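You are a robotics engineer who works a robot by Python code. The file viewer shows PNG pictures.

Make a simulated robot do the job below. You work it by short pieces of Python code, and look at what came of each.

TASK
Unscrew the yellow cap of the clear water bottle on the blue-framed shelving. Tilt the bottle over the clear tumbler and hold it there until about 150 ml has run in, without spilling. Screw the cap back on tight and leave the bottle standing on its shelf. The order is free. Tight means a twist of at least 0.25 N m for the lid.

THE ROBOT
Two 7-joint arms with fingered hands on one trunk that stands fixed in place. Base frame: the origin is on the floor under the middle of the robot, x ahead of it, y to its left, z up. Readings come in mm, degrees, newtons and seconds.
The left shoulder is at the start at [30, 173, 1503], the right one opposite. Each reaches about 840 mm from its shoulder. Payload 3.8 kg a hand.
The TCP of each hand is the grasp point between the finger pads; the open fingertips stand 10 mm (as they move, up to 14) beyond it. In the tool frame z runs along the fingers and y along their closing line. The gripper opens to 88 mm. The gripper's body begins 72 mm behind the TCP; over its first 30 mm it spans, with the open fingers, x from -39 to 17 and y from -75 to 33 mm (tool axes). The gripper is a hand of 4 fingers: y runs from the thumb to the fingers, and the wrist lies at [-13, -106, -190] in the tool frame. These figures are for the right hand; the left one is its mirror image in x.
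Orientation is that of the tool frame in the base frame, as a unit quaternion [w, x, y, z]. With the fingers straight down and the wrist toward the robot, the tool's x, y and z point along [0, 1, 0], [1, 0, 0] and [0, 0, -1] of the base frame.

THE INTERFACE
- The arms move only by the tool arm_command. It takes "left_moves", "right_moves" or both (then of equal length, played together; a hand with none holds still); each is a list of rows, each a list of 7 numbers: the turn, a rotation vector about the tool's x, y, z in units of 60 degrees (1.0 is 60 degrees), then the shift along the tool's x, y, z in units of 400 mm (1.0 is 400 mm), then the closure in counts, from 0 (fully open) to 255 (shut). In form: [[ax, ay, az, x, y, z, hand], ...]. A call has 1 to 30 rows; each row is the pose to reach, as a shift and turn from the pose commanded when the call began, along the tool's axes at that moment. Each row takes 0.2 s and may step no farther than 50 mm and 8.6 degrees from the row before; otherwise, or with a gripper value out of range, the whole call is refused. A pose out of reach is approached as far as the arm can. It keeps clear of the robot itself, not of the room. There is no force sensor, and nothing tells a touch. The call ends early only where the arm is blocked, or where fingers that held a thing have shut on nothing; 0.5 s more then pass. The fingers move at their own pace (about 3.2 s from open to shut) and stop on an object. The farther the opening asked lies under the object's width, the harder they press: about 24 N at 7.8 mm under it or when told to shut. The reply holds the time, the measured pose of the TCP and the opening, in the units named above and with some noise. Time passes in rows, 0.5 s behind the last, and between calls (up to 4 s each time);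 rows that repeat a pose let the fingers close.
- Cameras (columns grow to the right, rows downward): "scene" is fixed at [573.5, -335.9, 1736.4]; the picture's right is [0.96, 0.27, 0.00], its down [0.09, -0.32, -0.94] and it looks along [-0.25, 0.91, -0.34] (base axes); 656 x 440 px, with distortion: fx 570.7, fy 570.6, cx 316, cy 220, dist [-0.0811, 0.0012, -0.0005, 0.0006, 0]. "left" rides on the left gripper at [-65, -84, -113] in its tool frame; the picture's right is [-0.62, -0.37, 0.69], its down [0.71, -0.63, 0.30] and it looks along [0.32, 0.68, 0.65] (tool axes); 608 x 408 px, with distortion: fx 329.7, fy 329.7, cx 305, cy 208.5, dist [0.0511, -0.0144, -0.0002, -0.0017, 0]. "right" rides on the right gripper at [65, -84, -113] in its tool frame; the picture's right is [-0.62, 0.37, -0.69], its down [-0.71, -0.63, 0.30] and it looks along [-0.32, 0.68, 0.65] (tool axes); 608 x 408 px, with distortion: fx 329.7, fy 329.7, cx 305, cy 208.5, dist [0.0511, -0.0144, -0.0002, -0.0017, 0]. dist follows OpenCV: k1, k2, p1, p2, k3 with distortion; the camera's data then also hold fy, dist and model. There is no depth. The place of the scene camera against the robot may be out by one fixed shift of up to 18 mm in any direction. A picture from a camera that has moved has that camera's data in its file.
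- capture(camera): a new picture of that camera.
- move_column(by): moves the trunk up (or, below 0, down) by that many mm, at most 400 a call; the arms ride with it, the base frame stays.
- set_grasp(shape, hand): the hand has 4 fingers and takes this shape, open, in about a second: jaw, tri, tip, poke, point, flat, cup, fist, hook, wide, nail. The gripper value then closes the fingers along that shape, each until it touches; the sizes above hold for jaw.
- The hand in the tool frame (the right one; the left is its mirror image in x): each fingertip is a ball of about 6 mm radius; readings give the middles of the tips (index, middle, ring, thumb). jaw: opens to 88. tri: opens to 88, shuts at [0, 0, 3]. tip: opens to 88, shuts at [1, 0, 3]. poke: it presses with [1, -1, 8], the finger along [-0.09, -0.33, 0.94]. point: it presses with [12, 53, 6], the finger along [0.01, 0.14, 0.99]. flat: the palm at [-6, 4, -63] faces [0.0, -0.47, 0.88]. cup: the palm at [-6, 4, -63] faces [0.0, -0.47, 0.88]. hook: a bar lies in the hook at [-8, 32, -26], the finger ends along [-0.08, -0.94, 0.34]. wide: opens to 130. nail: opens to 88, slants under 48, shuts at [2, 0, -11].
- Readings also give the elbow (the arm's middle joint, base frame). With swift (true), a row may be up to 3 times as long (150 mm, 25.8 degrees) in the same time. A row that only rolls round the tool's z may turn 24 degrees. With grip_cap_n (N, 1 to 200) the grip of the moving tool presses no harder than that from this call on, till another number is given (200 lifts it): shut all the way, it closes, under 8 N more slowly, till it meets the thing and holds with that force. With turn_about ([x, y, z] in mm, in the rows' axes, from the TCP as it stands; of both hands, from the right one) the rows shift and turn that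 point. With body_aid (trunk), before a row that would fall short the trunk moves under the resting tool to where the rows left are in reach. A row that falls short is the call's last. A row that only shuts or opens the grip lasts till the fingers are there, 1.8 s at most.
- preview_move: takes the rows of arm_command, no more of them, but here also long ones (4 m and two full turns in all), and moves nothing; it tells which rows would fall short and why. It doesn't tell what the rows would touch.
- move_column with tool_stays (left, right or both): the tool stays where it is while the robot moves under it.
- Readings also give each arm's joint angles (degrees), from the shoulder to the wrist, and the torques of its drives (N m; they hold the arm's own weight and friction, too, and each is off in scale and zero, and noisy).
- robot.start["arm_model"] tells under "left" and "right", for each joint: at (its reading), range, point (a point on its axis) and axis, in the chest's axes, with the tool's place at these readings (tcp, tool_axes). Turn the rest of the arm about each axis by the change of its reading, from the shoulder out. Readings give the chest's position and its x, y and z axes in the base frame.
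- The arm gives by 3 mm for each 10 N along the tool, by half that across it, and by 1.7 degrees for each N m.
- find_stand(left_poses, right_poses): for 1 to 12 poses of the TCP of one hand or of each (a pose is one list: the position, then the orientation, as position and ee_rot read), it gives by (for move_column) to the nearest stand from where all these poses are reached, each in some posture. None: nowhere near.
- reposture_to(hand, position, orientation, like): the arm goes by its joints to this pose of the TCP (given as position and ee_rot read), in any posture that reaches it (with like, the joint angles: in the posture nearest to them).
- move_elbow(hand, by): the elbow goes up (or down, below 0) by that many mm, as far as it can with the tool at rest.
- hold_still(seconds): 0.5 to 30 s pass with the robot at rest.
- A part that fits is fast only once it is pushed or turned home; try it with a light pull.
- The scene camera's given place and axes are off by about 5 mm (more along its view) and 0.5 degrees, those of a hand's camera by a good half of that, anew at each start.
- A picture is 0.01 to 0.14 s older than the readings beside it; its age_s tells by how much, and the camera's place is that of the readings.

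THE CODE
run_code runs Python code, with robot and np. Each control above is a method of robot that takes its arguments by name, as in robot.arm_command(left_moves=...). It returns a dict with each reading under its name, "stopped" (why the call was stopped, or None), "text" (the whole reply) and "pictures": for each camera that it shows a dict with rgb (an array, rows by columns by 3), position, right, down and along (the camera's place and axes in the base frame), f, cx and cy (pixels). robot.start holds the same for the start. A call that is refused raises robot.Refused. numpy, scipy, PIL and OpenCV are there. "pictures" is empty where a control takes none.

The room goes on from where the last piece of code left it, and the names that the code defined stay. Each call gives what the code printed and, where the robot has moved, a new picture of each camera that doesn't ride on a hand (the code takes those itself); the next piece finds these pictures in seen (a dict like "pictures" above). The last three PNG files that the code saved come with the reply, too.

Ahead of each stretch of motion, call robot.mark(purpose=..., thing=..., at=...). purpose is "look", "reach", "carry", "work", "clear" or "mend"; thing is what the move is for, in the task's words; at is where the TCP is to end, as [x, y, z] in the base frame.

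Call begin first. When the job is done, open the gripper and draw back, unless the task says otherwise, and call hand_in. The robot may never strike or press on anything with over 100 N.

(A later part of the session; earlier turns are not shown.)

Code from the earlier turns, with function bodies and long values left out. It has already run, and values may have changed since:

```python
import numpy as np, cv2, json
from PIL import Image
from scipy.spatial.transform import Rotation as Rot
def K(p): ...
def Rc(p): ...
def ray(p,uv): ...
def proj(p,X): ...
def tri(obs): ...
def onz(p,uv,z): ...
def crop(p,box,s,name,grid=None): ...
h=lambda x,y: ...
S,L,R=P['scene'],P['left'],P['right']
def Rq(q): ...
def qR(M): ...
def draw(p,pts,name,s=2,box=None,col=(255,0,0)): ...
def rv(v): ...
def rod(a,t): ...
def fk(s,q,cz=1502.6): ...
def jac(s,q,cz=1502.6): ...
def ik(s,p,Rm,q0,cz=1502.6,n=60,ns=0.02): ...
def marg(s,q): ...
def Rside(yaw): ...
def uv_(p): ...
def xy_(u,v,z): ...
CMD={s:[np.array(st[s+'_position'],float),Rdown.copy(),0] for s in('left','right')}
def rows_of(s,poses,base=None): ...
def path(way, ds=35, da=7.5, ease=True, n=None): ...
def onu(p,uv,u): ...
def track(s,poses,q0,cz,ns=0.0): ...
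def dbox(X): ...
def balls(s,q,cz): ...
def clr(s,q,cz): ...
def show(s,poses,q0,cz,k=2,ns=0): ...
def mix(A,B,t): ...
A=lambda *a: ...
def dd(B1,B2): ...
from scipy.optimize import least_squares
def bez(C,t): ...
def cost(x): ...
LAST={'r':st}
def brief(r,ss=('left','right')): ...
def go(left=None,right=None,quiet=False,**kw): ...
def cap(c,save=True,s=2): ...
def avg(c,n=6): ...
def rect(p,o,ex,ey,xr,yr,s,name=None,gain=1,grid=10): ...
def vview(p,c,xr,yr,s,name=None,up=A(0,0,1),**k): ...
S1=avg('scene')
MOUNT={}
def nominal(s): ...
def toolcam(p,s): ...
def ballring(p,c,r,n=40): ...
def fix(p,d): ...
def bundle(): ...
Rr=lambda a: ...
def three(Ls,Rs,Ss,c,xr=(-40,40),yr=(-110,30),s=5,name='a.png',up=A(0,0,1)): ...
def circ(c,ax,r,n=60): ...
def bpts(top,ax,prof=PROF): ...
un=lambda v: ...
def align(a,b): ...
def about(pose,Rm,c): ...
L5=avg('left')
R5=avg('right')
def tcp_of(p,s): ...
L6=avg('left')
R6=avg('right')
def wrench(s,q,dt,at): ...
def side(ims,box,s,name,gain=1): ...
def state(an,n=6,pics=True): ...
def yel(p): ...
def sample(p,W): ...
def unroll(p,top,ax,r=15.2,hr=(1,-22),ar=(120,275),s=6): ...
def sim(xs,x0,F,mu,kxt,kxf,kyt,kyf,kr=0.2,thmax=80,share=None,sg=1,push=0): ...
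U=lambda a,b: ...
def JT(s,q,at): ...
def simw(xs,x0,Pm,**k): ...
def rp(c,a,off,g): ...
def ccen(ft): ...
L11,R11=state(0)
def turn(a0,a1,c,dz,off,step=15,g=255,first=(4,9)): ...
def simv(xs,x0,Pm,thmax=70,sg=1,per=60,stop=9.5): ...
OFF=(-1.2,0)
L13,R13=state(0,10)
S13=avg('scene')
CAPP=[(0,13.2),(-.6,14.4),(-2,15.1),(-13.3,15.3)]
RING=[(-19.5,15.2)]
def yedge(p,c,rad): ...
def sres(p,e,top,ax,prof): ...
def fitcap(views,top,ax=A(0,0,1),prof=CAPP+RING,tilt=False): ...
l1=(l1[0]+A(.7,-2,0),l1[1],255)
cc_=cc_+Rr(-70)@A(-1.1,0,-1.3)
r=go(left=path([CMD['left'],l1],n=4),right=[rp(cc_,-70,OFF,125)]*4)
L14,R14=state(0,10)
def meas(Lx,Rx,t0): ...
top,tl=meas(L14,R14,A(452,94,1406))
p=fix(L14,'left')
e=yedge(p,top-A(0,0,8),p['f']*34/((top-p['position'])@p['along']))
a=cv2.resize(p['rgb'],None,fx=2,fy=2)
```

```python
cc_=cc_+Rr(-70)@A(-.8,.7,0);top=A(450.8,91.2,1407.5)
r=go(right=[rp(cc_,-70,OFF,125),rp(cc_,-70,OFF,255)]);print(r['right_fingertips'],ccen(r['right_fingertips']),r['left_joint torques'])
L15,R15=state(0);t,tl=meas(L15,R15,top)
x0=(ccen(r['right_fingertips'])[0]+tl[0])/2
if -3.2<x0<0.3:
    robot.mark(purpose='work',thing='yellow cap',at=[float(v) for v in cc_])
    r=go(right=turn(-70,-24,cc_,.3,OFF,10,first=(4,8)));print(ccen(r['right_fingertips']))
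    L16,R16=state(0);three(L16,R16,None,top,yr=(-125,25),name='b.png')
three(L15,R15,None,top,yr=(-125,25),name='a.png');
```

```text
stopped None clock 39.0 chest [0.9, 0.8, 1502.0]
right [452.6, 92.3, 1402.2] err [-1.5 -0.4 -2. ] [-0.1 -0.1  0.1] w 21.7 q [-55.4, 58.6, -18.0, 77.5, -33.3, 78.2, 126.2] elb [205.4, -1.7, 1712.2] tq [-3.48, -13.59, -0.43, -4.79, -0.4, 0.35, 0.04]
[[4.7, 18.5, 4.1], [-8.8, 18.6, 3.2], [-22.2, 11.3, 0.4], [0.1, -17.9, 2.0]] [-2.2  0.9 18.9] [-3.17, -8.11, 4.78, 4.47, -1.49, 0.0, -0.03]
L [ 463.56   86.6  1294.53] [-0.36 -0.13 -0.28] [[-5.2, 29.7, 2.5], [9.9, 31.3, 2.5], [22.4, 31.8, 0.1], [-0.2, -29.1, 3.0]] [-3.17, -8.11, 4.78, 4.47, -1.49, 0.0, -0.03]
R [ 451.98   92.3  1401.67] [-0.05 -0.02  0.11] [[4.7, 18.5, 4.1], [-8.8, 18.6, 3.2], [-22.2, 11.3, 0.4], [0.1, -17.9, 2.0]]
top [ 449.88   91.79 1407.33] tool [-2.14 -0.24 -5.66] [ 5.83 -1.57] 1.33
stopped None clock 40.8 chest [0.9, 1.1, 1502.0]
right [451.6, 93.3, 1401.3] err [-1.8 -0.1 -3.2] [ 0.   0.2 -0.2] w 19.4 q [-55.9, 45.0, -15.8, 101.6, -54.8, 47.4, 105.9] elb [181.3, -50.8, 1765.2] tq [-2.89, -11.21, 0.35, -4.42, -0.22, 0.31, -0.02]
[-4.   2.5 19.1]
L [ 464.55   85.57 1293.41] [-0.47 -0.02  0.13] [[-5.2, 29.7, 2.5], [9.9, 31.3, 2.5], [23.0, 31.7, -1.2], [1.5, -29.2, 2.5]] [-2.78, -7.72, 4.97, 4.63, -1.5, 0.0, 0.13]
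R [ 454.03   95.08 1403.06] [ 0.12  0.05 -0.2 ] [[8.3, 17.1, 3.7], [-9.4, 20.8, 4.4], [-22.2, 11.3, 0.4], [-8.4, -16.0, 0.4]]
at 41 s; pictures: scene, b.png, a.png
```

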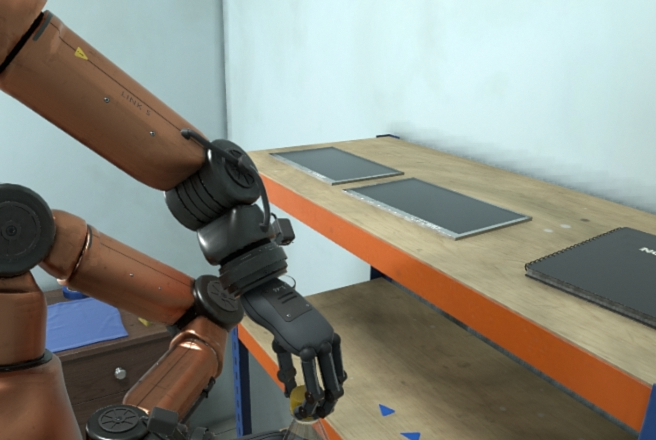

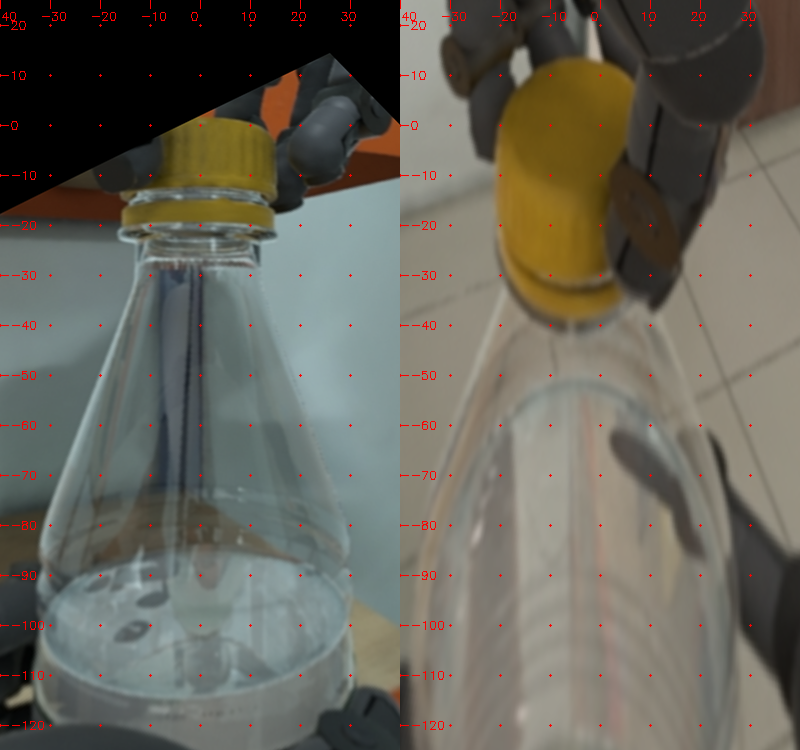

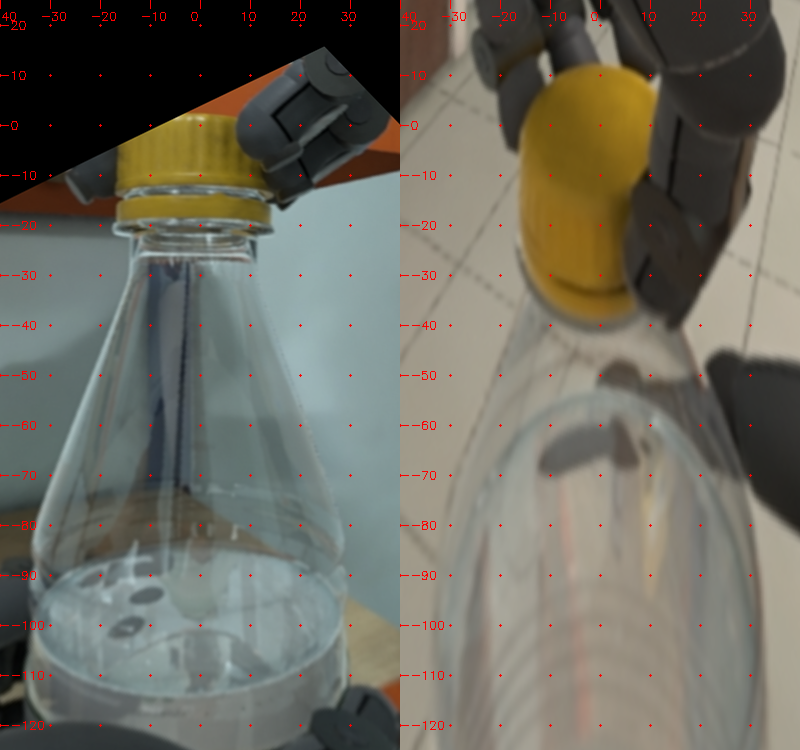

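```python
def turn2(a0,a1,c,dz,o0,o1,step=18,g=255,first=(7,14)):
    sg=np.sign(a1-a0);an=[a0+sg*x for x in np.cumsum(first)];b=an[-1] if an else a0;e=a1-sg*8
    n=int(np.ceil(abs(e-b)/step));an+=list(np.linspace(b,e,n+1)[1:])+[a1];out=[]
    for i,a in enumerate(an):
        k=min(1,(i+1)/3);out.append(rp(c+A(0,0,dz*(a-a0)/(a1-a0)),a,(1-k)*np.array(o0)+k*np.array(o1),g))
    return out
cc_=cc_+A(0,0,.3)
r=go(right=turn2(-24,140,cc_,1.5,OFF,(-2.5,1.8)));cc_=cc_+A(0,0,1.5);OFF=(-2.5,1.8);print(ccen(r['right_fingertips']))
L17,R17=state(0);S17=avg('scene');print(three(L17,R17,S17,top,yr=(-125,25),name='b.png'));side([L14,L16,L17],(390,0,560,130),3,'a.png',1.4)
```

```text
stopped None clock 43.5 chest [0.9, 0.5, 1502.4]
right [452.6, 88.2, 1402.8] err [-0.1 -1.  -3.2] [ 0.1  0.2 -0.2] w 19.7 q [5.0, 72.7, 63.9, 66.9, -37.6, 87.1, -84.8] elb [345.7, -195.7, 1580.6] tq [-5.42, -14.64, 5.18, -2.01, 0.41, 0.46, 0.11]
[-1.2 -0.1 18.7]
L [ 464.28   85.89 1293.93] [-0.12 -0.29 -0.12] [[-5.2, 29.7, 2.5], [8.9, 31.6, 2.8], [24.2, 31.8, 0.0], [1.5, -30.0, 1.9]] [-2.99, -7.94, 5.09, 3.9, -1.68, -0.16, 0.17]
R [ 450.54   87.97 1404.47] [ 0.07  0.12 -0.15] [[5.9, 17.2, 2.1], [-9.8, 16.5, 2.1], [-22.7, 8.4, -0.1], [0.0, -18.8, 2.4]]
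[array([ 0.31, -0.95,  0.  ]), array([ 0.98,  0.21, -0.  ]), array([ 0.96,  0.29, -0.  ])]
at 44 s; pictures: scene, b.png, a.png
```

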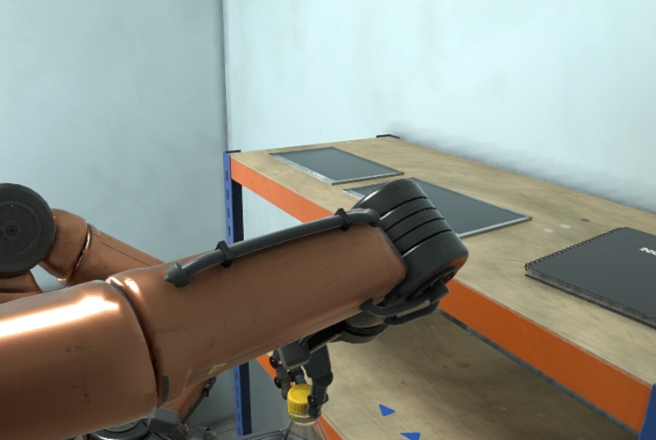

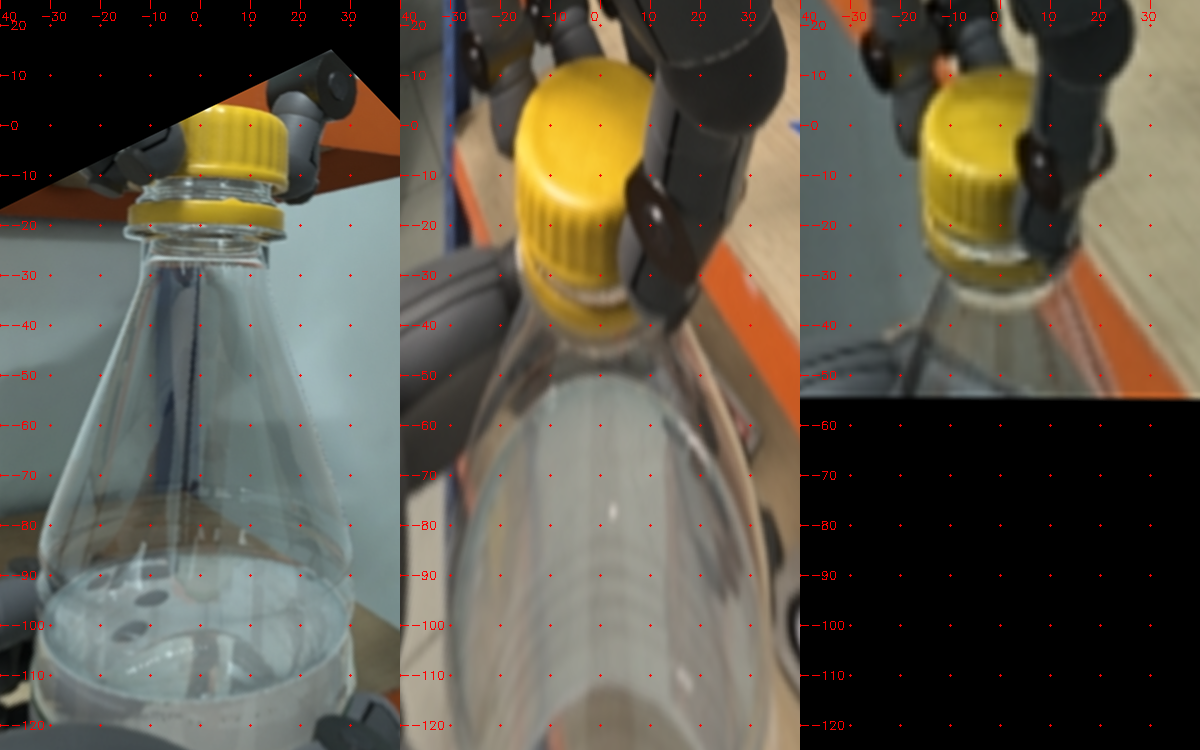

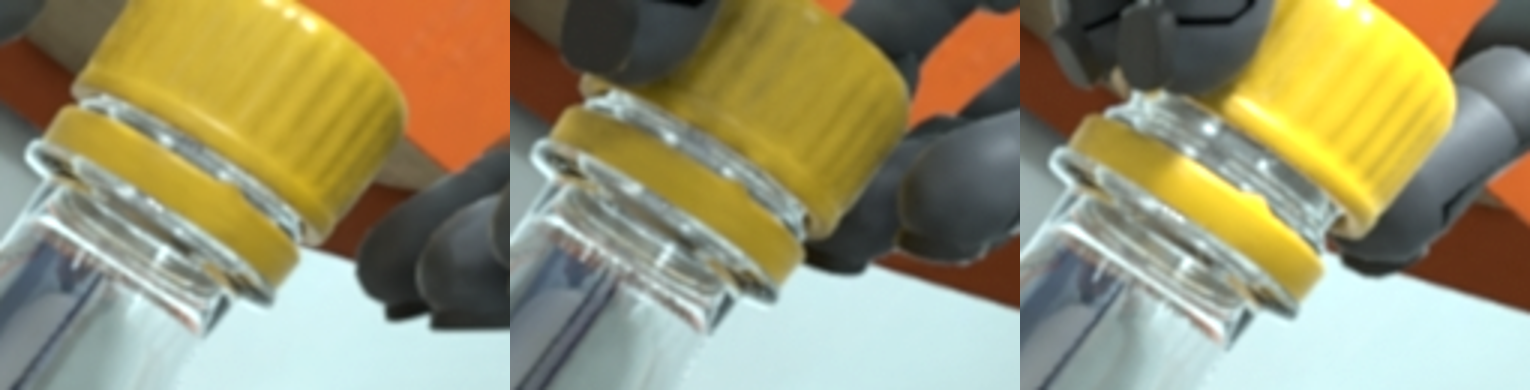

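```python
OFF0=(-1.8,0)
cc_=cc_+A(0,0,.6)
r=go(right=[rp(cc_,140,OFF,115)]+turn2(140,-70,cc_,0,OFF,OFF0,22,115,(9,18)));OFF=OFF0
L18,R18=state(0,8);t,tl=meas(L18,R18,top+A(0,0,2))
print(three(L18,R18,None,top,yr=(-125,25),name='b.png'))
```

```text
stopped None clock 47.4 chest [0.9, 0.5, 1502.8]
right [453.8, 92.0, 1405.1] err [-0.8 -0.9 -1.5] [ 0.3 -0.2 -0.3] w 48.8 q [-55.0, 58.4, -17.4, 77.4, -33.6, 78.5, 126.4] elb [206.4, 0.4, 1717.2] tq [-3.2, -13.11, -0.07, -4.72, -0.51, 0.21, -0.02]
L [ 465.03   85.83 1293.9 ] [-0.52 -0.16 -0.17] [[-5.2, 29.7, 2.5], [10.8, 30.7, 2.7], [22.9, 32.1, -0.1], [0.0, -29.7, 1.0]] [-3.33, -7.32, 5.0, 4.65, -1.62, 0.06, 0.01]
R [ 455.17   93.36 1404.19] [ 0.23 -0.2  -0.11] [[5.5, 31.4, 4.0], [-10.1, 30.9, 2.8], [-22.7, 31.5, 0.3], [-0.5, -30.8, 2.2]]
top [ 453.23   93.25 1408.56] tool [-1.84 -0.57 -4.38] [-0.46 -0.01] 0.31
[array([ 0.31, -0.95,  0.  ]), array([-0.94,  0.33,  0.  ])]
at 47 s; pictures: scene, b.png
```

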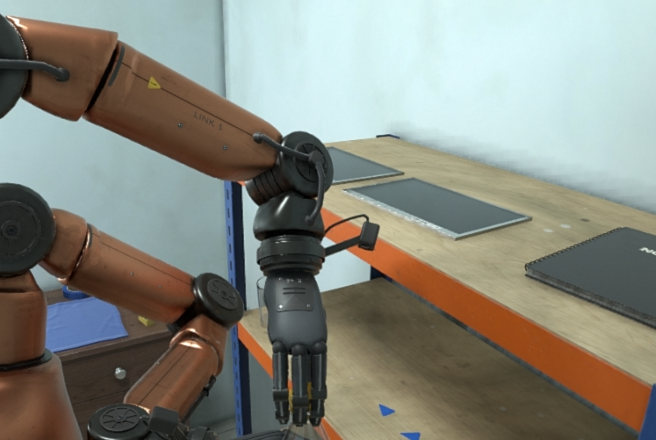

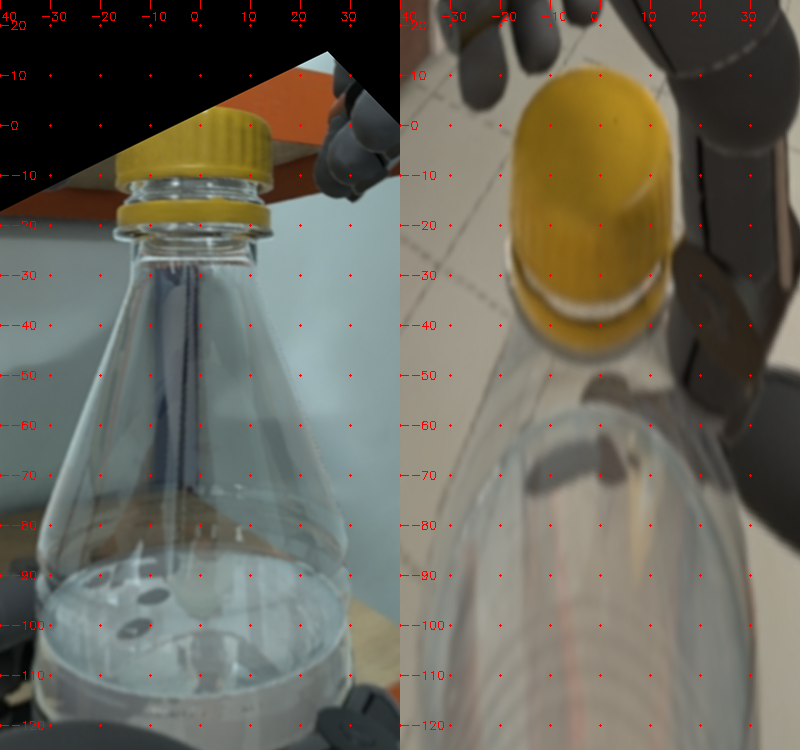

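```python
r=go(right=[rp(cc_,-70,OFF,255)]+turn2(-70,140,cc_,3.0,OFF,OFF)+[rp(cc_+A(0,0,6),140,OFF,255)]);cc_=cc_+A(0,0,6);print(ccen(r['right_fingertips']))
L19,R19=state(0);S19=avg('scene');print(three(L19,R19,S19,top,yr=(-125,25),name='b.png'));side([L17,L19],(390,0,560,130),4,'a.png',1.2)
```

```text
stopped None clock 52.3 chest [-0.2, 0.3, 1502.9]
right [450.9, 89.7, 1410.6] err [-0.9 -1.2 -2. ] [ 0.3 -0.  -0.1] w 20.0 q [4.5, 72.5, 64.3, 66.3, -37.4, 87.7, -84.7] elb [347.8, -194.5, 1585.2] tq [-5.15, -14.54, 5.31, -1.86, 0.45, -0.07, 0.08]
[-1.2 -0.1 18.7]
L [ 465.03   85.65 1293.91] [-0.51 -0.16 -0.16] [[-5.2, 29.7, 2.5], [8.2, 30.6, 3.2], [22.9, 32.1, -0.1], [0.0, -29.7, 1.0]] [-3.68, -7.55, 4.75, 4.43, -1.56, 0.0, -0.01]
R [ 450.56   90.36 1410.65] [ 0.24  0.06 -0.04] [[5.8, 17.2, 4.4], [-9.8, 16.5, 3.4], [-22.9, 10.9, 0.0], [-0.1, -18.7, 1.3]]
[array([ 0.31, -0.95,  0.  ]), array([ 0.98,  0.21, -0.  ]), array([ 0.96,  0.29, -0.  ])]
at 52 s; pictures: scene, b.png, a.png
```

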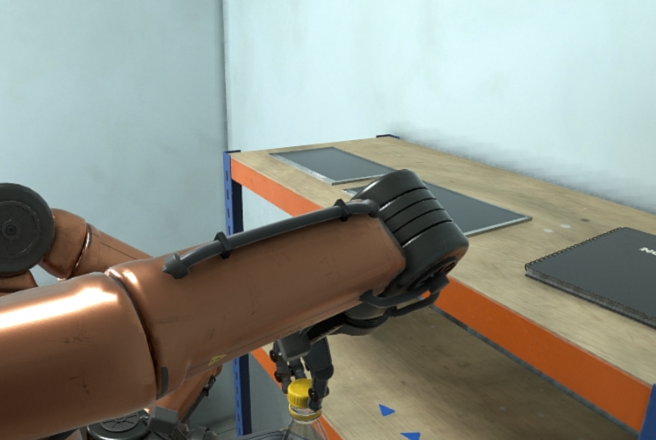

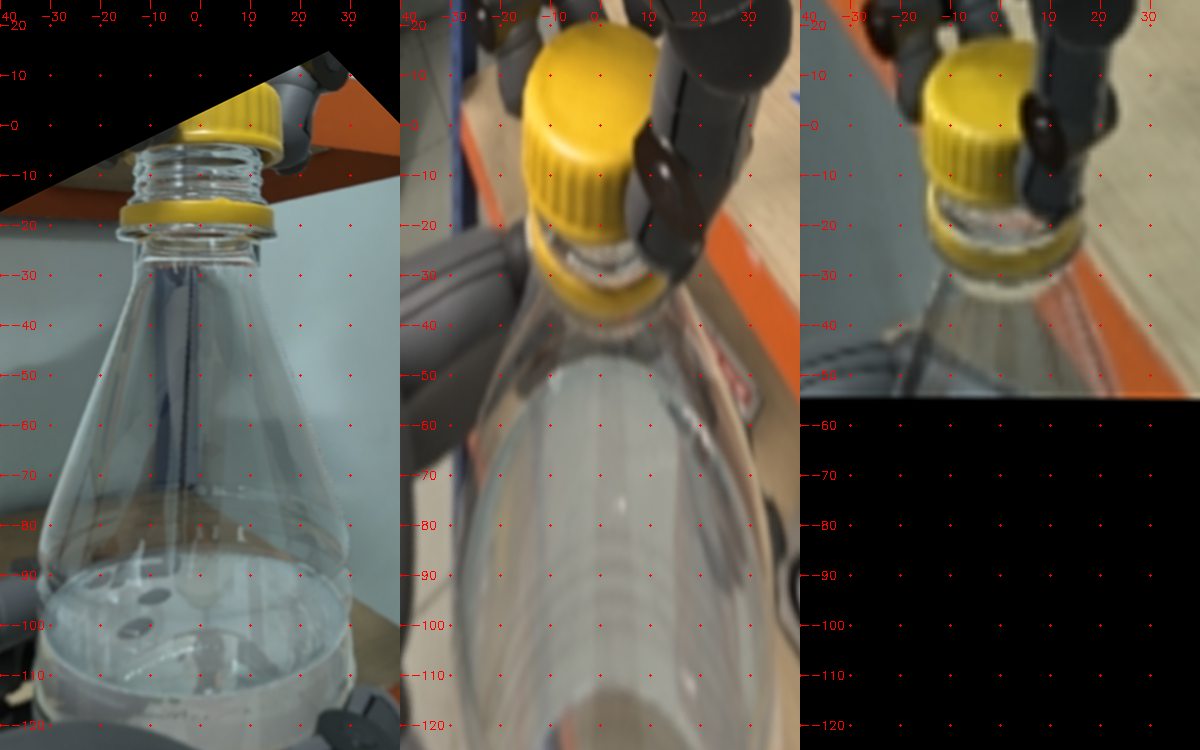

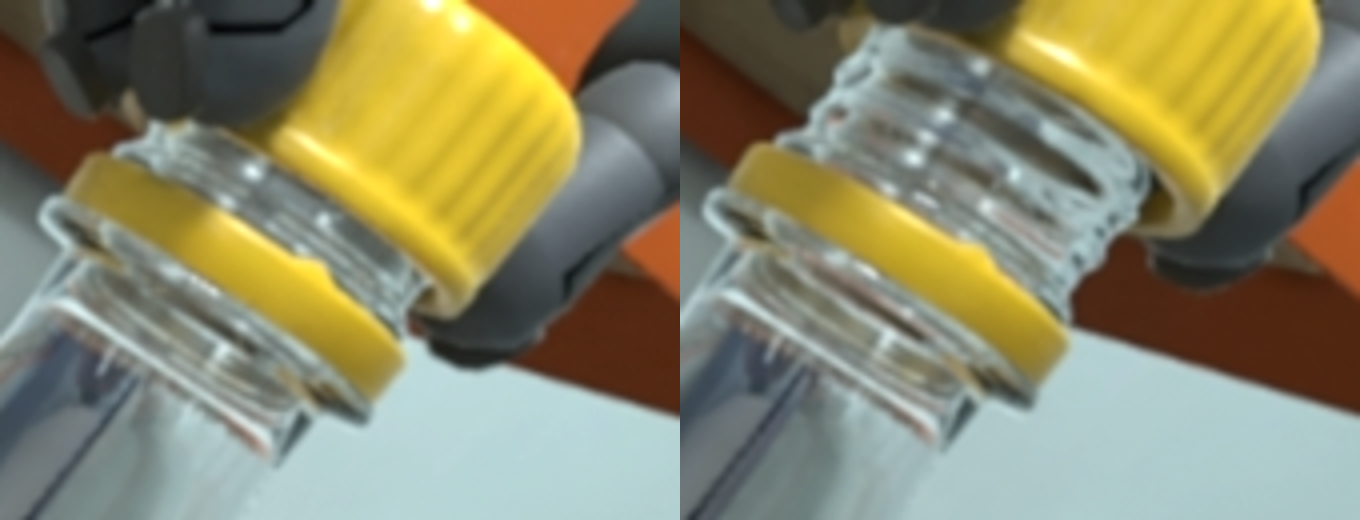

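```python
cap('right');print(proj(fix(R19,'right'),A(228,640,1200)))
Sm=dict(S1);Sm['rgb']=((S1['rgb']*6.+S['rgb'])/7).round().astype('u1');Sf=fix(S1,'scene')
ZS=1147.6
print(onz(Sf,(276.5,322),ZS))
tc=A(228,636,0)
a=[vview(fix(p,'scene'),tc,(-50,50),(1115,1270),6,gain='auto')[0] for p in(S1,S)]
Image.fromarray(np.hstack(a)).save('a.png')
```

```text
[[399.59 190.58]]
[ 227.15  642.06 1147.6 ]
at 52 s; pictures: right.png, a.png
```

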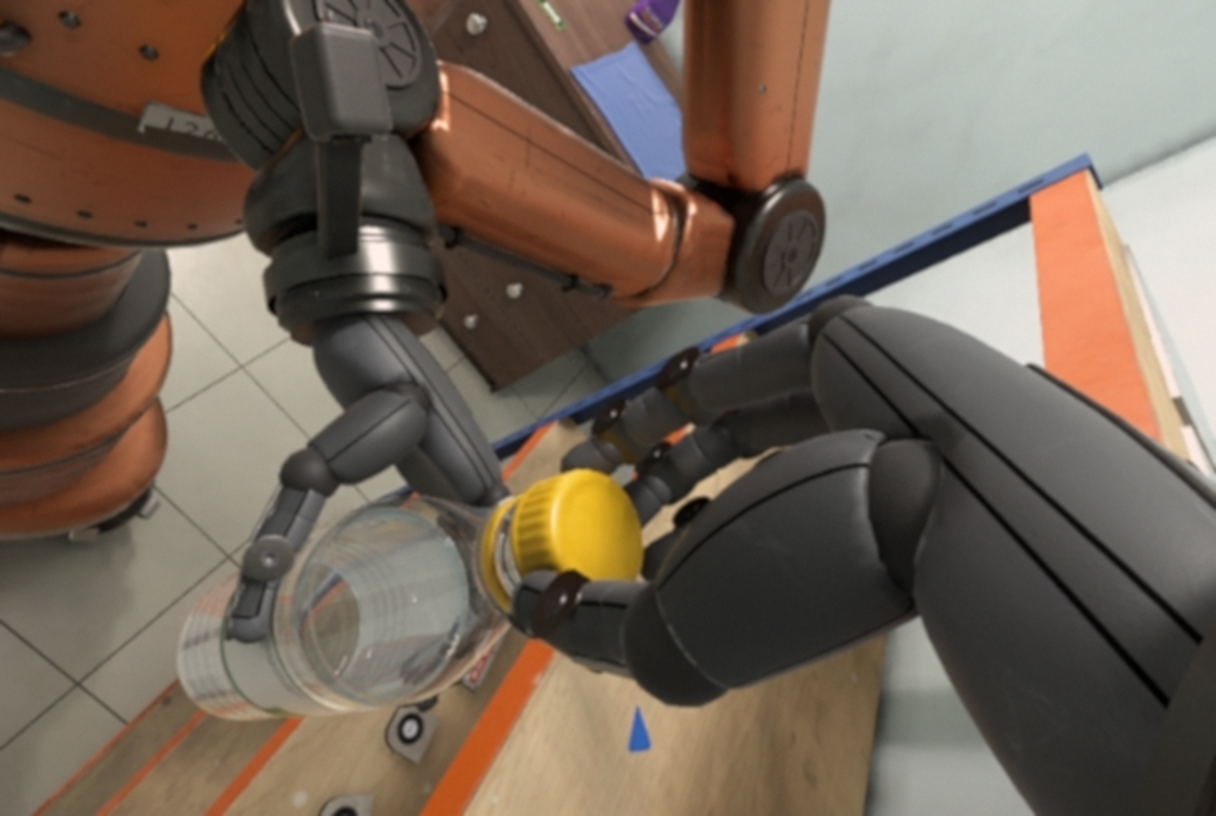

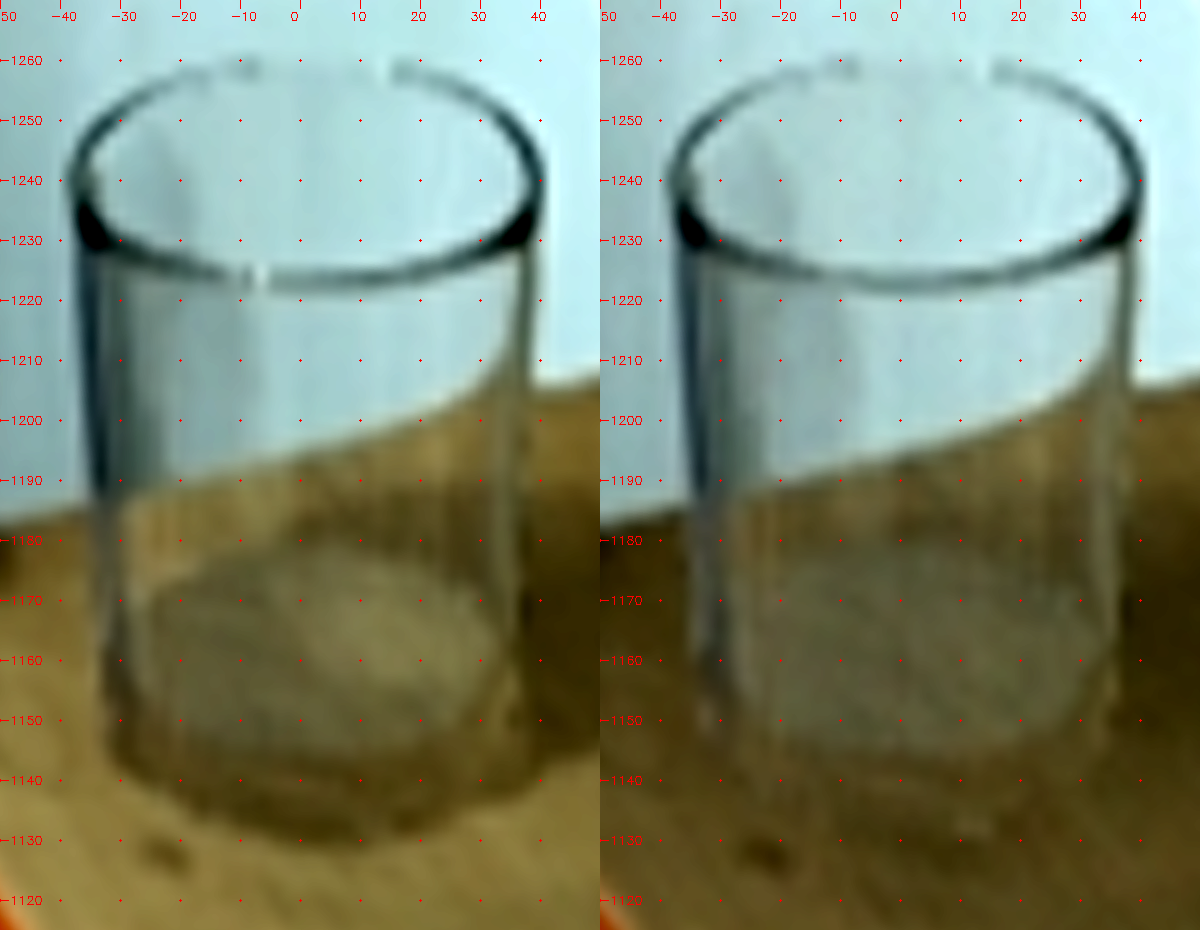

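```python
TC=A(230,635,1241.5)
mouth=A(451.9,92.3,1404);RB0=rv([0,0,-25]);HOME_L=[CMD['left'][0].copy(),CMD['left'][1].copy(),255];HOME_R=[CMD['right'][0].copy(),CMD['right'][1].copy(),255];CC_OFF=cc_.copy()
pm,Tm=tcp_of(L19,'left');B_p=RB0.T@(pm-mouth);B_R=RB0.T@Tm;print('mouth in tool',Tm.T@(mouth-pm),'axis',Tm.T@A(0,0,1))
def RB(yaw,t):return rv([0,0,yaw])@rv([-t,0,0])
def bp(m,yaw,t):Rb=RB(yaw,t);return (np.array(m,float)+Rb@B_p,Rb@B_R,255)
def bpg(g,yaw,t):return bp(np.array(g,float)+RB(yaw,t)[:,2]*110,yaw,t)
hs=A(1.5,4,10,122,126,131,186,213.4);rs=A(24,28,30.5,30.7,29,30.4,11.3,10.8)
def vol(t,head=0):
    z=np.arange(1.75,213.4,.5);r=np.interp(z,hs,rs);t=np.radians(t);lev=213.4*np.cos(t)-10.8*np.sin(t)+head
    d=np.clip((lev-z*np.cos(t))/np.sin(t)/r,-1,1);return (r*r*(np.pi/2+np.arcsin(d)+d*np.sqrt(1-d*d))).sum()*.5/1000
z=np.arange(1.75,118.7,.5);V0=(np.pi*np.interp(z,hs,rs)**2).sum()*.5/1000;print(V0,[(t,round(V0-vol(t))) for t in range(72,90)])
ql=np.array(LAST['r']['left_joint angles']);ims=[]
for yw in(0,10,20):
    m=TC-RB(yw,0)[:,1]*14+A(0,0,32)
    way=[CMD['left'],bpg(A(450,300,1290),-15,0),bpg(A(360,450,1285),yw-5,8),bp(m-RB(yw,0)[:,1]*35+A(0,0,70),yw,50),bp(m,yw,75),bp(m,yw,86)]
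    ps=path(way,30,6);print(yw,len(ps));q=show('left',ps,ql,1502.6,3)
    a=cv2.resize(S1['rgb'],None,fx=2,fy=2);Bq=list(balls('left',q,1502.6))+[(*(m-RB(yw,86)[:,2]*(213-z)),np.interp(z,hs,rs)+1) for z in range(30,214,15)]
    for b in Bq:
        u=proj(Sf,A(*b[:3]))[0];cv2.circle(a,(int(u[0]*2),int(u[1]*2)),int(2*570*b[3]/((A(*b[:3])-Sf['position'])@Sf['along'])),(255,0,0),1)
    ims.append(a[400:800,300:700])
Image.fromarray(np.hstack(ims)).save('a.png')
```

```text
mouth in tool [-106.51    3.48  -31.32] axis [-0.99  0.03 -0.15]
340.5622409071876 [(72, -86), (73, -80), (74, -73), (75, -65), (76, -55), (77, -44), (78, -31), (79, -16), (80, 2), (81, 22), (82, 43), (83, 64), (84, 86), (85, 109), (86, 131), (87, 154), (88, 176), (89, 198)]
0 28
1 [ 467.   99. 1294.] [ 61. 105.  48. 134. -38. -99.  -9.] 0.0 elb [ 202.  376. 1317.] (131, 5)
4 [ 467.  183. 1293.] [ 72.  96.  47. 136. -36. -92.  -3.] 0.0 elb [ 154.  430. 1348.] (109, 5)
7 [ 465.  271. 1291.] [ 82.  88.  49. 135. -35. -84.   4.] 0.0 elb [ 101.  467. 1386.] (101, 5)
10 [ 446.  356. 1288.] [ 93.  81.  52. 134. -33. -75.  13.] 0.0 elb [  43.  487. 1422.] (104, 14)
13 [ 396.  429. 1286.] [105.  74.  53. 134. -35. -66.  22.] 0.0 elb [ -25.  490. 1458.] (89, 14)
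16 [ 333.  469. 1283.] [119.  69.  56. 137. -33. -54.  36.] 0.0 elb [ -94.  473. 1500.] (83, 14)
19 [ 266.  491. 1278.] [127.  55.  53. 137. -42. -41.  68.] 13.1 elb [-113.  454. 1579.] (77, 20)
22 [ 245.  505. 1269.] [127.  47.  48. 132. -58. -30. 105.] 2.2 elb [-100.  447. 1619.] (62, 20)
25 [ 245.  514. 1246.] [127.  51.  50. 123. -93. -18. 151.] 1.4 elb [-107.  451. 1599.] (37, 14)
28 [ 245.  511. 1266.] [ 97.  34.  13. 121. -99. -45. 170.] 58.6 elb [  13.  455. 1662.] (26, 14)
10 28
1 [ 467.   99. 1294.] [ 61. 105.  48. 134. -38. -99.  -9.] 0.0 elb [ 202.  376. 1317.] (131, 5)
4 [ 467.  183. 1293.] [ 72.  96.  47. 136. -36. -92.  -3.] 0.0 elb [ 154.  430. 1348.] (109, 5)
7 [ 465.  271. 1291.] [ 82.  87.  49. 135. -35. -83.   4.] 0.0 elb [ 100.  468. 1386.] (101, 5)
10 [ 446.  357. 1288.] [ 92.  83.  52. 134. -32. -79.  11.] 0.0 elb [  49.  483. 1410.] (106, 14)
13 [ 396.  430. 1286.] [103.  79.  54. 135. -31. -77.  17.] 0.0 elb [ -12.  487. 1432.] (91, 14)
16 [ 340.  472. 1283.] [116.  75.  58. 139. -24. -68.  28.] 0.0 elb [ -79.  476. 1463.] (82, 14)
19 [ 286.  495. 1278.] [127.  67.  61. 141. -20. -50.  46.] 9.5 elb [-127.  456. 1519.] (77, 20)
22 [ 267.  509. 1269.] [127.  55.  57. 137. -25. -36.  76.] 9.0 elb [-111.  454. 1581.] (62, 20)
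25 [ 265.  519. 1246.] [127.  58.  58. 128. -35. -17.  98.] 21.0 elb [-116.  456. 1566.] (40, 20)
28 [ 266.  516. 1266.] [127.  61.  67. 127. -41.  -2. 114.] 81.7 elb [-116.  458. 1555.] (55, 14)
20 28
1 [ 467.   99. 1294.] [ 61. 105.  48. 134. -38. -99.  -9.] 0.0 elb [ 202.  376. 1317.] (131, 5)
4 [ 466.  184. 1293.] [ 72.  96.  47. 136. -36. -92.  -3.] 0.0 elb [ 153.  431. 1349.] (109, 5)
7 [ 465.  272. 1290.] [ 82.  87.  49. 135. -35. -83.   4.] 0.0 elb [ 100.  468. 1387.] (101, 5)
10 [ 445.  358. 1288.] [ 91.  85.  53. 134. -32. -84.   9.] 0.0 elb [  55.  479. 1398.] (108, 14)
13 [ 395.  431. 1286.] [100.  84.  56. 136. -28. -88.  13.] 0.0 elb [   3.  481. 1404.] (92, 14)
16 [ 347.  476. 1283.] [111.  83.  61. 139. -20. -82.  21.] 0.0 elb [ -58.  473. 1417.] (78, 14)
19 [ 305.  502. 1278.] [124.  80.  67. 141.  -9. -65.  31.] 0.0 elb [-123.  454. 1447.] (71, 14)
22 [ 288.  518. 1269.] [127.  72.  68. 138.  -1. -49.  48.] 17.0 elb [-130.  455. 1496.] (60, 14)
25 [ 285.  527. 1246.] [127.  67.  65. 131.  -1. -30.  67.] 18.2 elb [-126.  457. 1519.] (39, 20)
28 [ 286.  524. 1266.] [127.  61.  67. 130.  -3. -16.  84.] 35.1 elb [-118.  458. 1551.] (64, 14)
at 52 s; pictures: a.png
```

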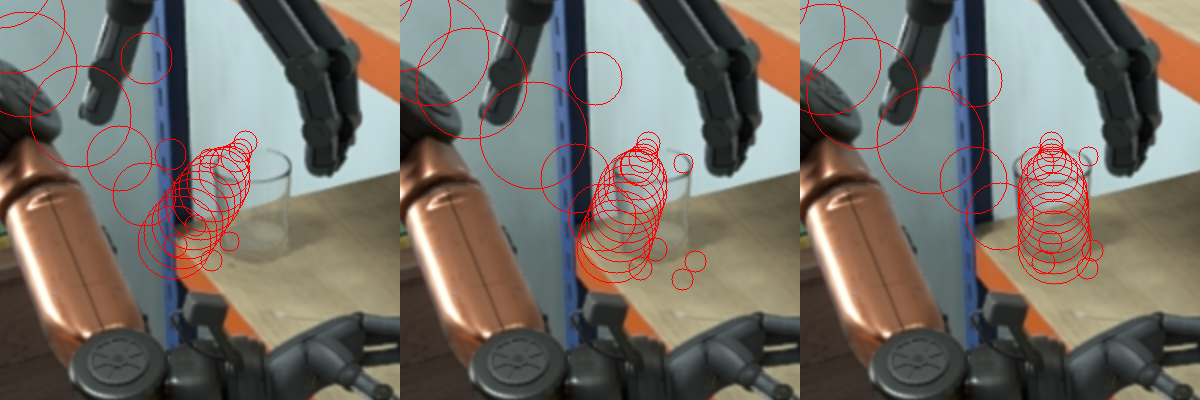

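```python
def swivel(s,pose,q0,cz,q1s):
    out=[];q=np.array(q0,float)
    for q1 in q1s:
        def f(x):
            p,Rm,_,_=fk(s,np.r_[x[:2],q1,x[2:]],cz);return np.r_[p-pose[0],Rot.from_matrix(Rm@pose[1].T).as_rotvec()*300]
        so=least_squares(f,np.delete(q,2));q=np.r_[so.x[:2],q1,so.x[2:]];out.append((q.copy(),np.linalg.norm(so.fun)))
    return out
for cz in(1502.6,1420):
  for yw in(0,):
    m=TC-RB(yw,0)[:,1]*14+A(0,0,30)
    for t in(70,88):
        print(cz,yw,t)
        for q,e in swivel('left',bp(m,yw,t),[127,51,50,123,-93,-18,151],cz,range(50,-51,-20)):print('  ',q.round(),round(e),fk('left',q,cz)[2][3].round(),clr('left',q,cz))
m=TC+A(0,-14,30)
way=[CMD['left'],bpg(A(450,300,1290),-15,0),bpg(A(360,450,1285),-5,8),bp(m+A(0,-35,70),0,50),bp(m,0,77),bp(m,0,90)]
print(robot.preview_move(left_moves=rows_of('left',path(way,32,6)))['text'])
```

```text
1502.6 0 70
   [127.  54.  50. 122. -87. -18. 142.] 0 [-112.  453. 1584.] (27, 20)
   [111.  44.  30. 122. -82. -34. 145.] 0 [ -42.  467. 1620.] (27, 20)
   [ 95.  40.  10. 122. -79. -46. 149.] 0 [  18.  469. 1635.] (27, 20)
   [ 78.  40. -10. 122. -75. -58. 152.] 0 [  75.  466. 1636.] (27, 20)
   [ 61.  44. -30. 122. -71. -70. 156.] 0 [ 135.  455. 1625.] (27, 20)
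   [ 45.  54. -50. 122. -65. -85. 162.] 0 [ 204.  433. 1591.] (27, 20)
1502.6 0 88
   [ 126.   46.   50.  120. -128.  -24.  202.] 0 [ -93.  447. 1624.] (14, 14)
   [ 111.   37.   30.  120. -109.  -37.  189.] 0 [ -32.  454. 1653.] (14, 14)
   [  95.   34.   10.  120. -101.  -47.  185.] 0 [  20.  454. 1664.] (14, 14)
   [ 78.  34. -10. 120. -95. -57. 183.] 0 [  68.  451. 1665.] (14, 14)
   [ 61.  37. -30. 120. -89. -68. 183.] 0 [ 120.  444. 1657.] (14, 14)
   [ 46.  46. -50. 120. -82. -82. 184.] 0 [ 181.  430. 1630.] (14, 14)
1420 0 70
   [128.  34.  50. 129. -92. -27. 161.] 0 [ -69.  423. 1602.] (27, 20)
   [112.  27.  30. 129. -88. -38. 161.] 0 [ -17.  424. 1621.] (27, 20)
   [ 94.  24.  10. 129. -85. -47. 161.] 0 [  24.  423. 1628.] (27, 20)
   [ 77.  24. -10. 129. -83. -54. 162.] 0 [  61.  420. 1629.] (27, 20)
   [ 60.  27. -30. 129. -80. -62. 164.] 0 [ 102.  416. 1624.] (27, 20)
   [ 44.  34. -50. 129. -77. -74. 166.] 0 [ 155.  407. 1607.] (27, 20)
1420 0 88
   [ 128.   27.   50.  125. -121.  -36.  206.] 0 [ -50.  407. 1631.] (14, 14)
   [ 112.   21.   30.  125. -112.  -45.  200.] 0 [  -7.  405. 1644.] (14, 14)
   [  95.   19.   10.  125. -107.  -51.  197.] 0 [  25.  404. 1648.] (14, 14)
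   [  77.   19.  -10.  125. -103.  -57.  195.] 0 [  55.  402. 1649.] (14, 14)
   [ 60.  21. -30. 125. -99. -63. 194.] 0 [  88.  399. 1646.] (14, 14)
   [ 44.  27. -50. 125. -95. -72. 193.] 0 [ 131.  394. 1635.] (14, 14)
left hand would fall short: row 27, 28 (row 27: joint 7 at its end (1 is at the shoulder); short by 12.0 mm and 6.0 degrees; another posture of the arm reaches the last pose; with body_aid the robot looks for a place from which the rows are in reach)
left fingertips at the last pose, as now bent (base frame): [[248.0, 517.0, 1237.0], [246.0, 503.0, 1236.0], [241.0, 490.0, 1234.0], [246.0, 511.0, 1297.0]]
at 52 s; pictures: scene
```

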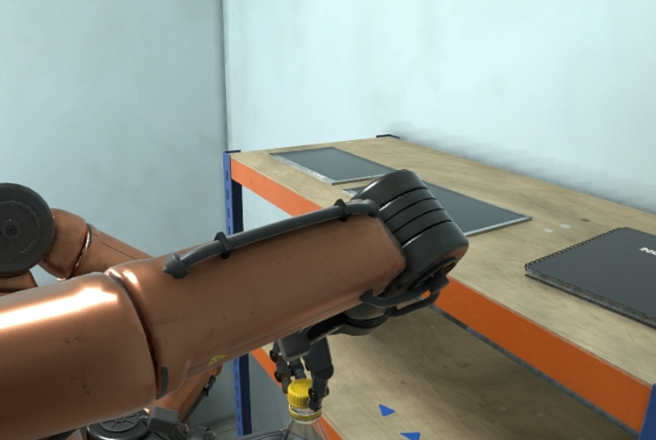

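```python
def RB(yaw,t,sp=0):return rv([0,0,yaw])@rv([-t,0,0])@rv([0,0,sp])
def bp(m,yaw,t,sp=0):Rb=RB(yaw,t,sp);return (np.array(m,float)+Rb@B_p,Rb@B_R,255)
def bpg(g,yaw,t,sp=0):return bp(np.array(g,float)+RB(yaw,t)[:,2]*110,yaw,t,sp)
for yw in(-5,3):
  for sp in(-15,-25,-35):
    m=TC-RB(yw,0)[:,1]*14+A(0,0,30);print(yw,sp)
    for q,e in swivel('left',bp(m,yw,89,sp),[127,51,50,123,-93,-28,151],1502.6,(60,45,30,10)):print('  ',q.round(),round(e),fk('left',q)[2][3].round(),clr('left',q,1502.6))
    way=[CMD['left'],bpg(A(450,300,1290),yw,0,-25-yw),bpg(A(350,455,1285),yw,15,sp),bp(m+A(0,-30,62),yw,55,sp),bp(m,yw,77,sp),bp(m,yw,91,sp)]
    ps=path(way,33,6.5);print(len(ps),robot.preview_move(left_moves=rows_of('left',ps))['text'][:150]);print(track('left',ps,ql,1502.6)[-1])
```

```text
-5 -15
   [ 135.   64.   60.  112. -155.  -34.  216.] 0 [-158.  435. 1540.] (12, 14)
   [ 125.   54.   45.  112. -132.  -43.  197.] 0 [-108.  456. 1582.] (12, 14)
   [ 114.   47.   30.  112. -119.  -52.  189.] 0 [ -60.  468. 1605.] (12, 14)
   [  99.   43.   10.  112. -108.  -64.  183.] 0 [  -1.  475. 1618.] (12, 14)
26 left hand would fall short: row 25, 26 (row 25: joint 7 at its end (1 is at the shoulder); short by 10.0 mm and 4.0 degrees; another posture of the ar
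(array([  82.21,   42.75,  -10.82,  111.48, -100.74,  -75.89,  170.  ]), np.float64(63.22601840971193))
-5 -25
   [ 135.   72.   60.  107. -154.  -42.  210.] 0 [-167.  430. 1500.] (18, 14)
   [ 126.   61.   45.  107. -133.  -51.  194.] 0 [-120.  458. 1545.] (18, 14)
   [ 115.   54.   30.  107. -120.  -60.  185.] 0 [ -71.  474. 1570.] (18, 14)
   [ 100.   49.   10.  107. -108.  -73.  179.] 0 [  -8.  485. 1585.] (18, 14)
26 left hand would fall short: row 25, 26 (row 25: joint 7 at its end (1 is at the shoulder); short by 5.0 mm and 2.0 degrees; another posture of the arm
(array([  88.21,   48.37,   -4.51,  107.5 , -101.8 ,  -82.25,  170.  ]), np.float64(48.40753625380333))
-5 -35
   [ 134.   78.   60.  102. -153.  -50.  206.] 0 [-169.  426. 1461.] (21, 14)
   [ 125.   67.   45.  102. -133.  -59.  191.] 0 [-125.  458. 1506.] (21, 14)
   [ 115.   60.   30.  102. -120.  -69.  183.] 0 [ -76.  478. 1534.] (21, 14)
   [ 100.   56.   10.  102. -108.  -82.  177.] 0 [ -11.  491. 1550.] (21, 14)
26 left hand would fall short: row 26 (row 26: joint 7 at its end (1 is at the shoulder); short by 9.0 mm and 3.0 degrees; another posture of the arm rea
(array([  91.67,   54.43,   -0.18,  102.88, -102.72,  -89.16,  170.  ]), np.float64(37.618385335432))
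3 -15
   [ 135.   64.   60.  117. -137.  -25.  201.] 0 [-158.  435. 1539.] (21, 14)
   [ 125.   53.   45.  117. -114.  -37.  184.] 0 [-104.  457. 1584.] (21, 14)
   [ 113.   46.   30.  117. -104.  -49.  179.] 0 [ -54.  468. 1608.] (21, 14)
   [ 97.  42.  10. 117. -95. -61. 176.] 0 [   7.  474. 1622.] (21, 14)
26 left hand would fall short: row 25, 26 (row 25: joint 7 at its end (1 is at the shoulder); short by 5.0 mm and 2.0 degrees; another posture of the arm
(array([102.23,  42.56,  16.4 , 117.42, -98.95, -57.87, 170.  ]), np.float64(50.40544461283774))
3 -25
   [ 135.   72.   60.  113. -139.  -33.  198.] 0 [-170.  429. 1496.] (26, 14)
   [ 125.   60.   45.  113. -117.  -45.  182.] 0 [-118.  458. 1545.] (26, 14)
   [ 114.   53.   30.  113. -106.  -57.  176.] 0 [ -66.  475. 1572.] (26, 14)
   [ 98.  49.  10. 113. -96. -71. 173.] 0 [   0.  485. 1589.] (26, 14)
26 left hand would fall short: row 26 (row 26: joint 7 at its end (1 is at the shoulder); short by 6.0 mm and 2.0 degrees; another posture of the arm rea
(array([ 106.32,   49.72,   20.33,  113.63, -101.34,  -64.31,  170.  ]), np.float64(33.70114867510671))
3 -35
   [ 135.   80.   60.  108. -141.  -41.  195.] 0 [-172.  422. 1455.] (29, 14)
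   [ 125.   68.   45.  108. -121.  -53.  181.] 0 [-125.  458. 1506.] (29, 14)
   [ 114.   60.   30.  108. -108.  -65.  174.] 0 [ -72.  479. 1535.] (29, 14)
   [ 98.  55.  10. 108. -97. -80. 170.] 0 [  -3.  492. 1553.] (29, 14)
26 every row is in reach
left fingertips at the last pose, as now bent (base frame): [[267.0, 519.0, 1255.0], [267.0, 505.0, 1253.0], [265.0, 492.0, 1249
(array([ 108.51,   56.98,   23.18,  108.97, -104.14,  -71.01,  170.  ]), np.float64(23.26797922555993))
at 52 s; pictures: scene
```

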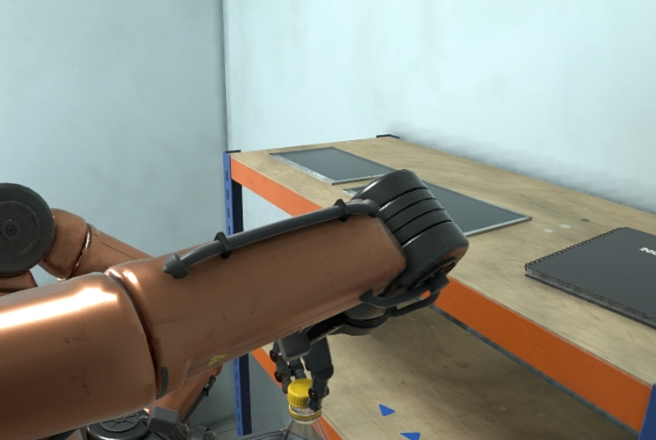

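```python
def closed_balls(q,cz=1502.6):
    B=balls('left',q,cz);p,Rm,_,_=fk('left',q,cz)
    for i,l in zip(range(17,23),[(-5,40,-33),(25,40,-33),(-5,30,2),(23,32,0),(0,-30,2),(0,-34,-43)]):B[i,:3]=p+Rm@A(*l);B[i,3]=8
    return B
ims=[]
for yw,sp in((5,-30),(8,-20),(8,-35),(12,-20)):
    m=TC-RB(yw,0)[:,1]*14+A(0,0,30);print(yw,sp)
    for cz in(1502.6,1580):
        for q,e in swivel('left',bp(m,yw,88,sp),[127,51,50,123,-93,-28,151],cz,(45,30)):print('  ',cz,q.round(),round(e),fk('left',q,cz)[2][3].round(),clr('left',q,cz))
    way=[CMD['left'],bpg(A(450,300,1290),yw,0,-25-yw),bpg(A(350,455,1285),yw,15,sp),bp(m+A(0,-30,62),yw,55,sp),bp(m,yw,77,sp),bp(m,yw,93,sp)]
    ps=path(way,33,6.5);print(len(ps),robot.preview_move(left_moves=rows_of('left',ps))['text'][:100])
    a=cv2.resize(S1['rgb'],None,fx=3,fy=3);Bq=list(closed_balls(q,cz))+[(*(m-RB(yw,86)[:,2]*(213-z)),np.interp(z,hs,rs)+1) for z in range(20,214,15)]
    for b in Bq:
        u=proj(Sf,A(*b[:3]))[0];cv2.circle(a,(int(u[0]*3),int(u[1]*3)),int(3*570*b[3]/((A(*b[:3])-Sf['position'])@Sf['along'])),(255,0,0),1)
    ims.append(a[700:1120,640:960])
    po=bp(m,yw,86,sp);pc_=dict(L19);t,Rm=MOUNT['left'];M=po[1]@Rm;pc_.update(position=po[0]+po[1]@t,right=M[:,0],down=M[:,1],along=M[:,2]);u=proj(fix(pc_,'left'),circ(A(230,635,1203),A(0,0,1),34));print('  left cam v',u[:,1].min().round(),u[:,1].max().round(),u[:,0].mean().round())
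Image.fromarray(np.hstack(ims)).save('a.png')
```

```text
5 -30
   1502.6 [ 125.   64.   45.  112. -115.  -48.  177.] 0 [-122.  459. 1523.] (30, 14)
   1502.6 [ 114.   57.   30.  112. -104.  -61.  171.] 0 [ -68.  478. 1552.] (30, 14)
   1580 [ 124.   79.   45.  100. -126.  -46.  180.] 0 [-127.  450. 1518.] (30, 14)
   1580 [ 113.   71.   30.  100. -110.  -58.  171.] 0 [ -75.  478. 1549.] (30, 14)
26 left hand would fall short: row 26 (row 26: joint 7 at its end (1 is at the shoulder); short by 5.0 
  left cam v -260.0 11.0 324.0
8 -20
   1502.6 [ 124.   57.   45.  119. -103.  -39.  172.] 0 [-109.  460. 1562.] (31, 14)
   1502.6 [113.  50.  30. 119. -95. -52. 169.] 0 [ -55.  474. 1589.] (31, 14)
   1580 [ 124.   73.   45.  108. -114.  -35.  173.] 0 [-123.  457. 1552.] (31, 14)
   1580 [ 112.   65.   30.  108. -100.  -49.  167.] 0 [ -68.  482. 1584.] (31, 14)
26 left hand would fall short: row 26 (row 26: joint 7 at its end (1 is at the shoulder); short by 7.0 
  left cam v -219.0 24.0 339.0
8 -35
   1502.6 [ 124.   68.   45.  111. -112.  -51.  172.] 0 [-123.  459. 1501.] (35, 14)
   1502.6 [ 113.   60.   30.  111. -101.  -64.  167.] 0 [ -68.  481. 1533.] (35, 14)
   1580 [ 123.   83.   45.   98. -123.  -49.  175.] 0 [-124.  446. 1498.] (35, 14)
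   1580 [ 112.   74.   30.   98. -107.  -63.  168.] 0 [ -72.  477. 1530.] (35, 14)
26 every row is in reach
left fingertips at the last pose, as now bent (base frame): [[278.0, 523.0, 12
  left cam v -283.0 5.0 318.0
12 -20
   1502.6 [123.  57.  45. 121. -93. -39. 164.] 0 [-105.  463. 1560.] (36, 14)
   1502.6 [111.  50.  30. 121. -86. -52. 164.] 0 [ -50.  476. 1588.] (36, 14)
   1580 [ 123.   73.   45.  110. -103.  -34.  164.] 0 [-120.  459. 1548.] (36, 14)
   1580 [111.  65.  30. 110. -91. -49. 161.] 0 [ -63.  484. 1583.] (36, 14)
26 every row is in reach
left fingertips at the last pose, as now bent (base frame): [[281.0, 525.0, 12
  left cam v -219.0 24.0 339.0
at 52 s; pictures: scene, a.png
```

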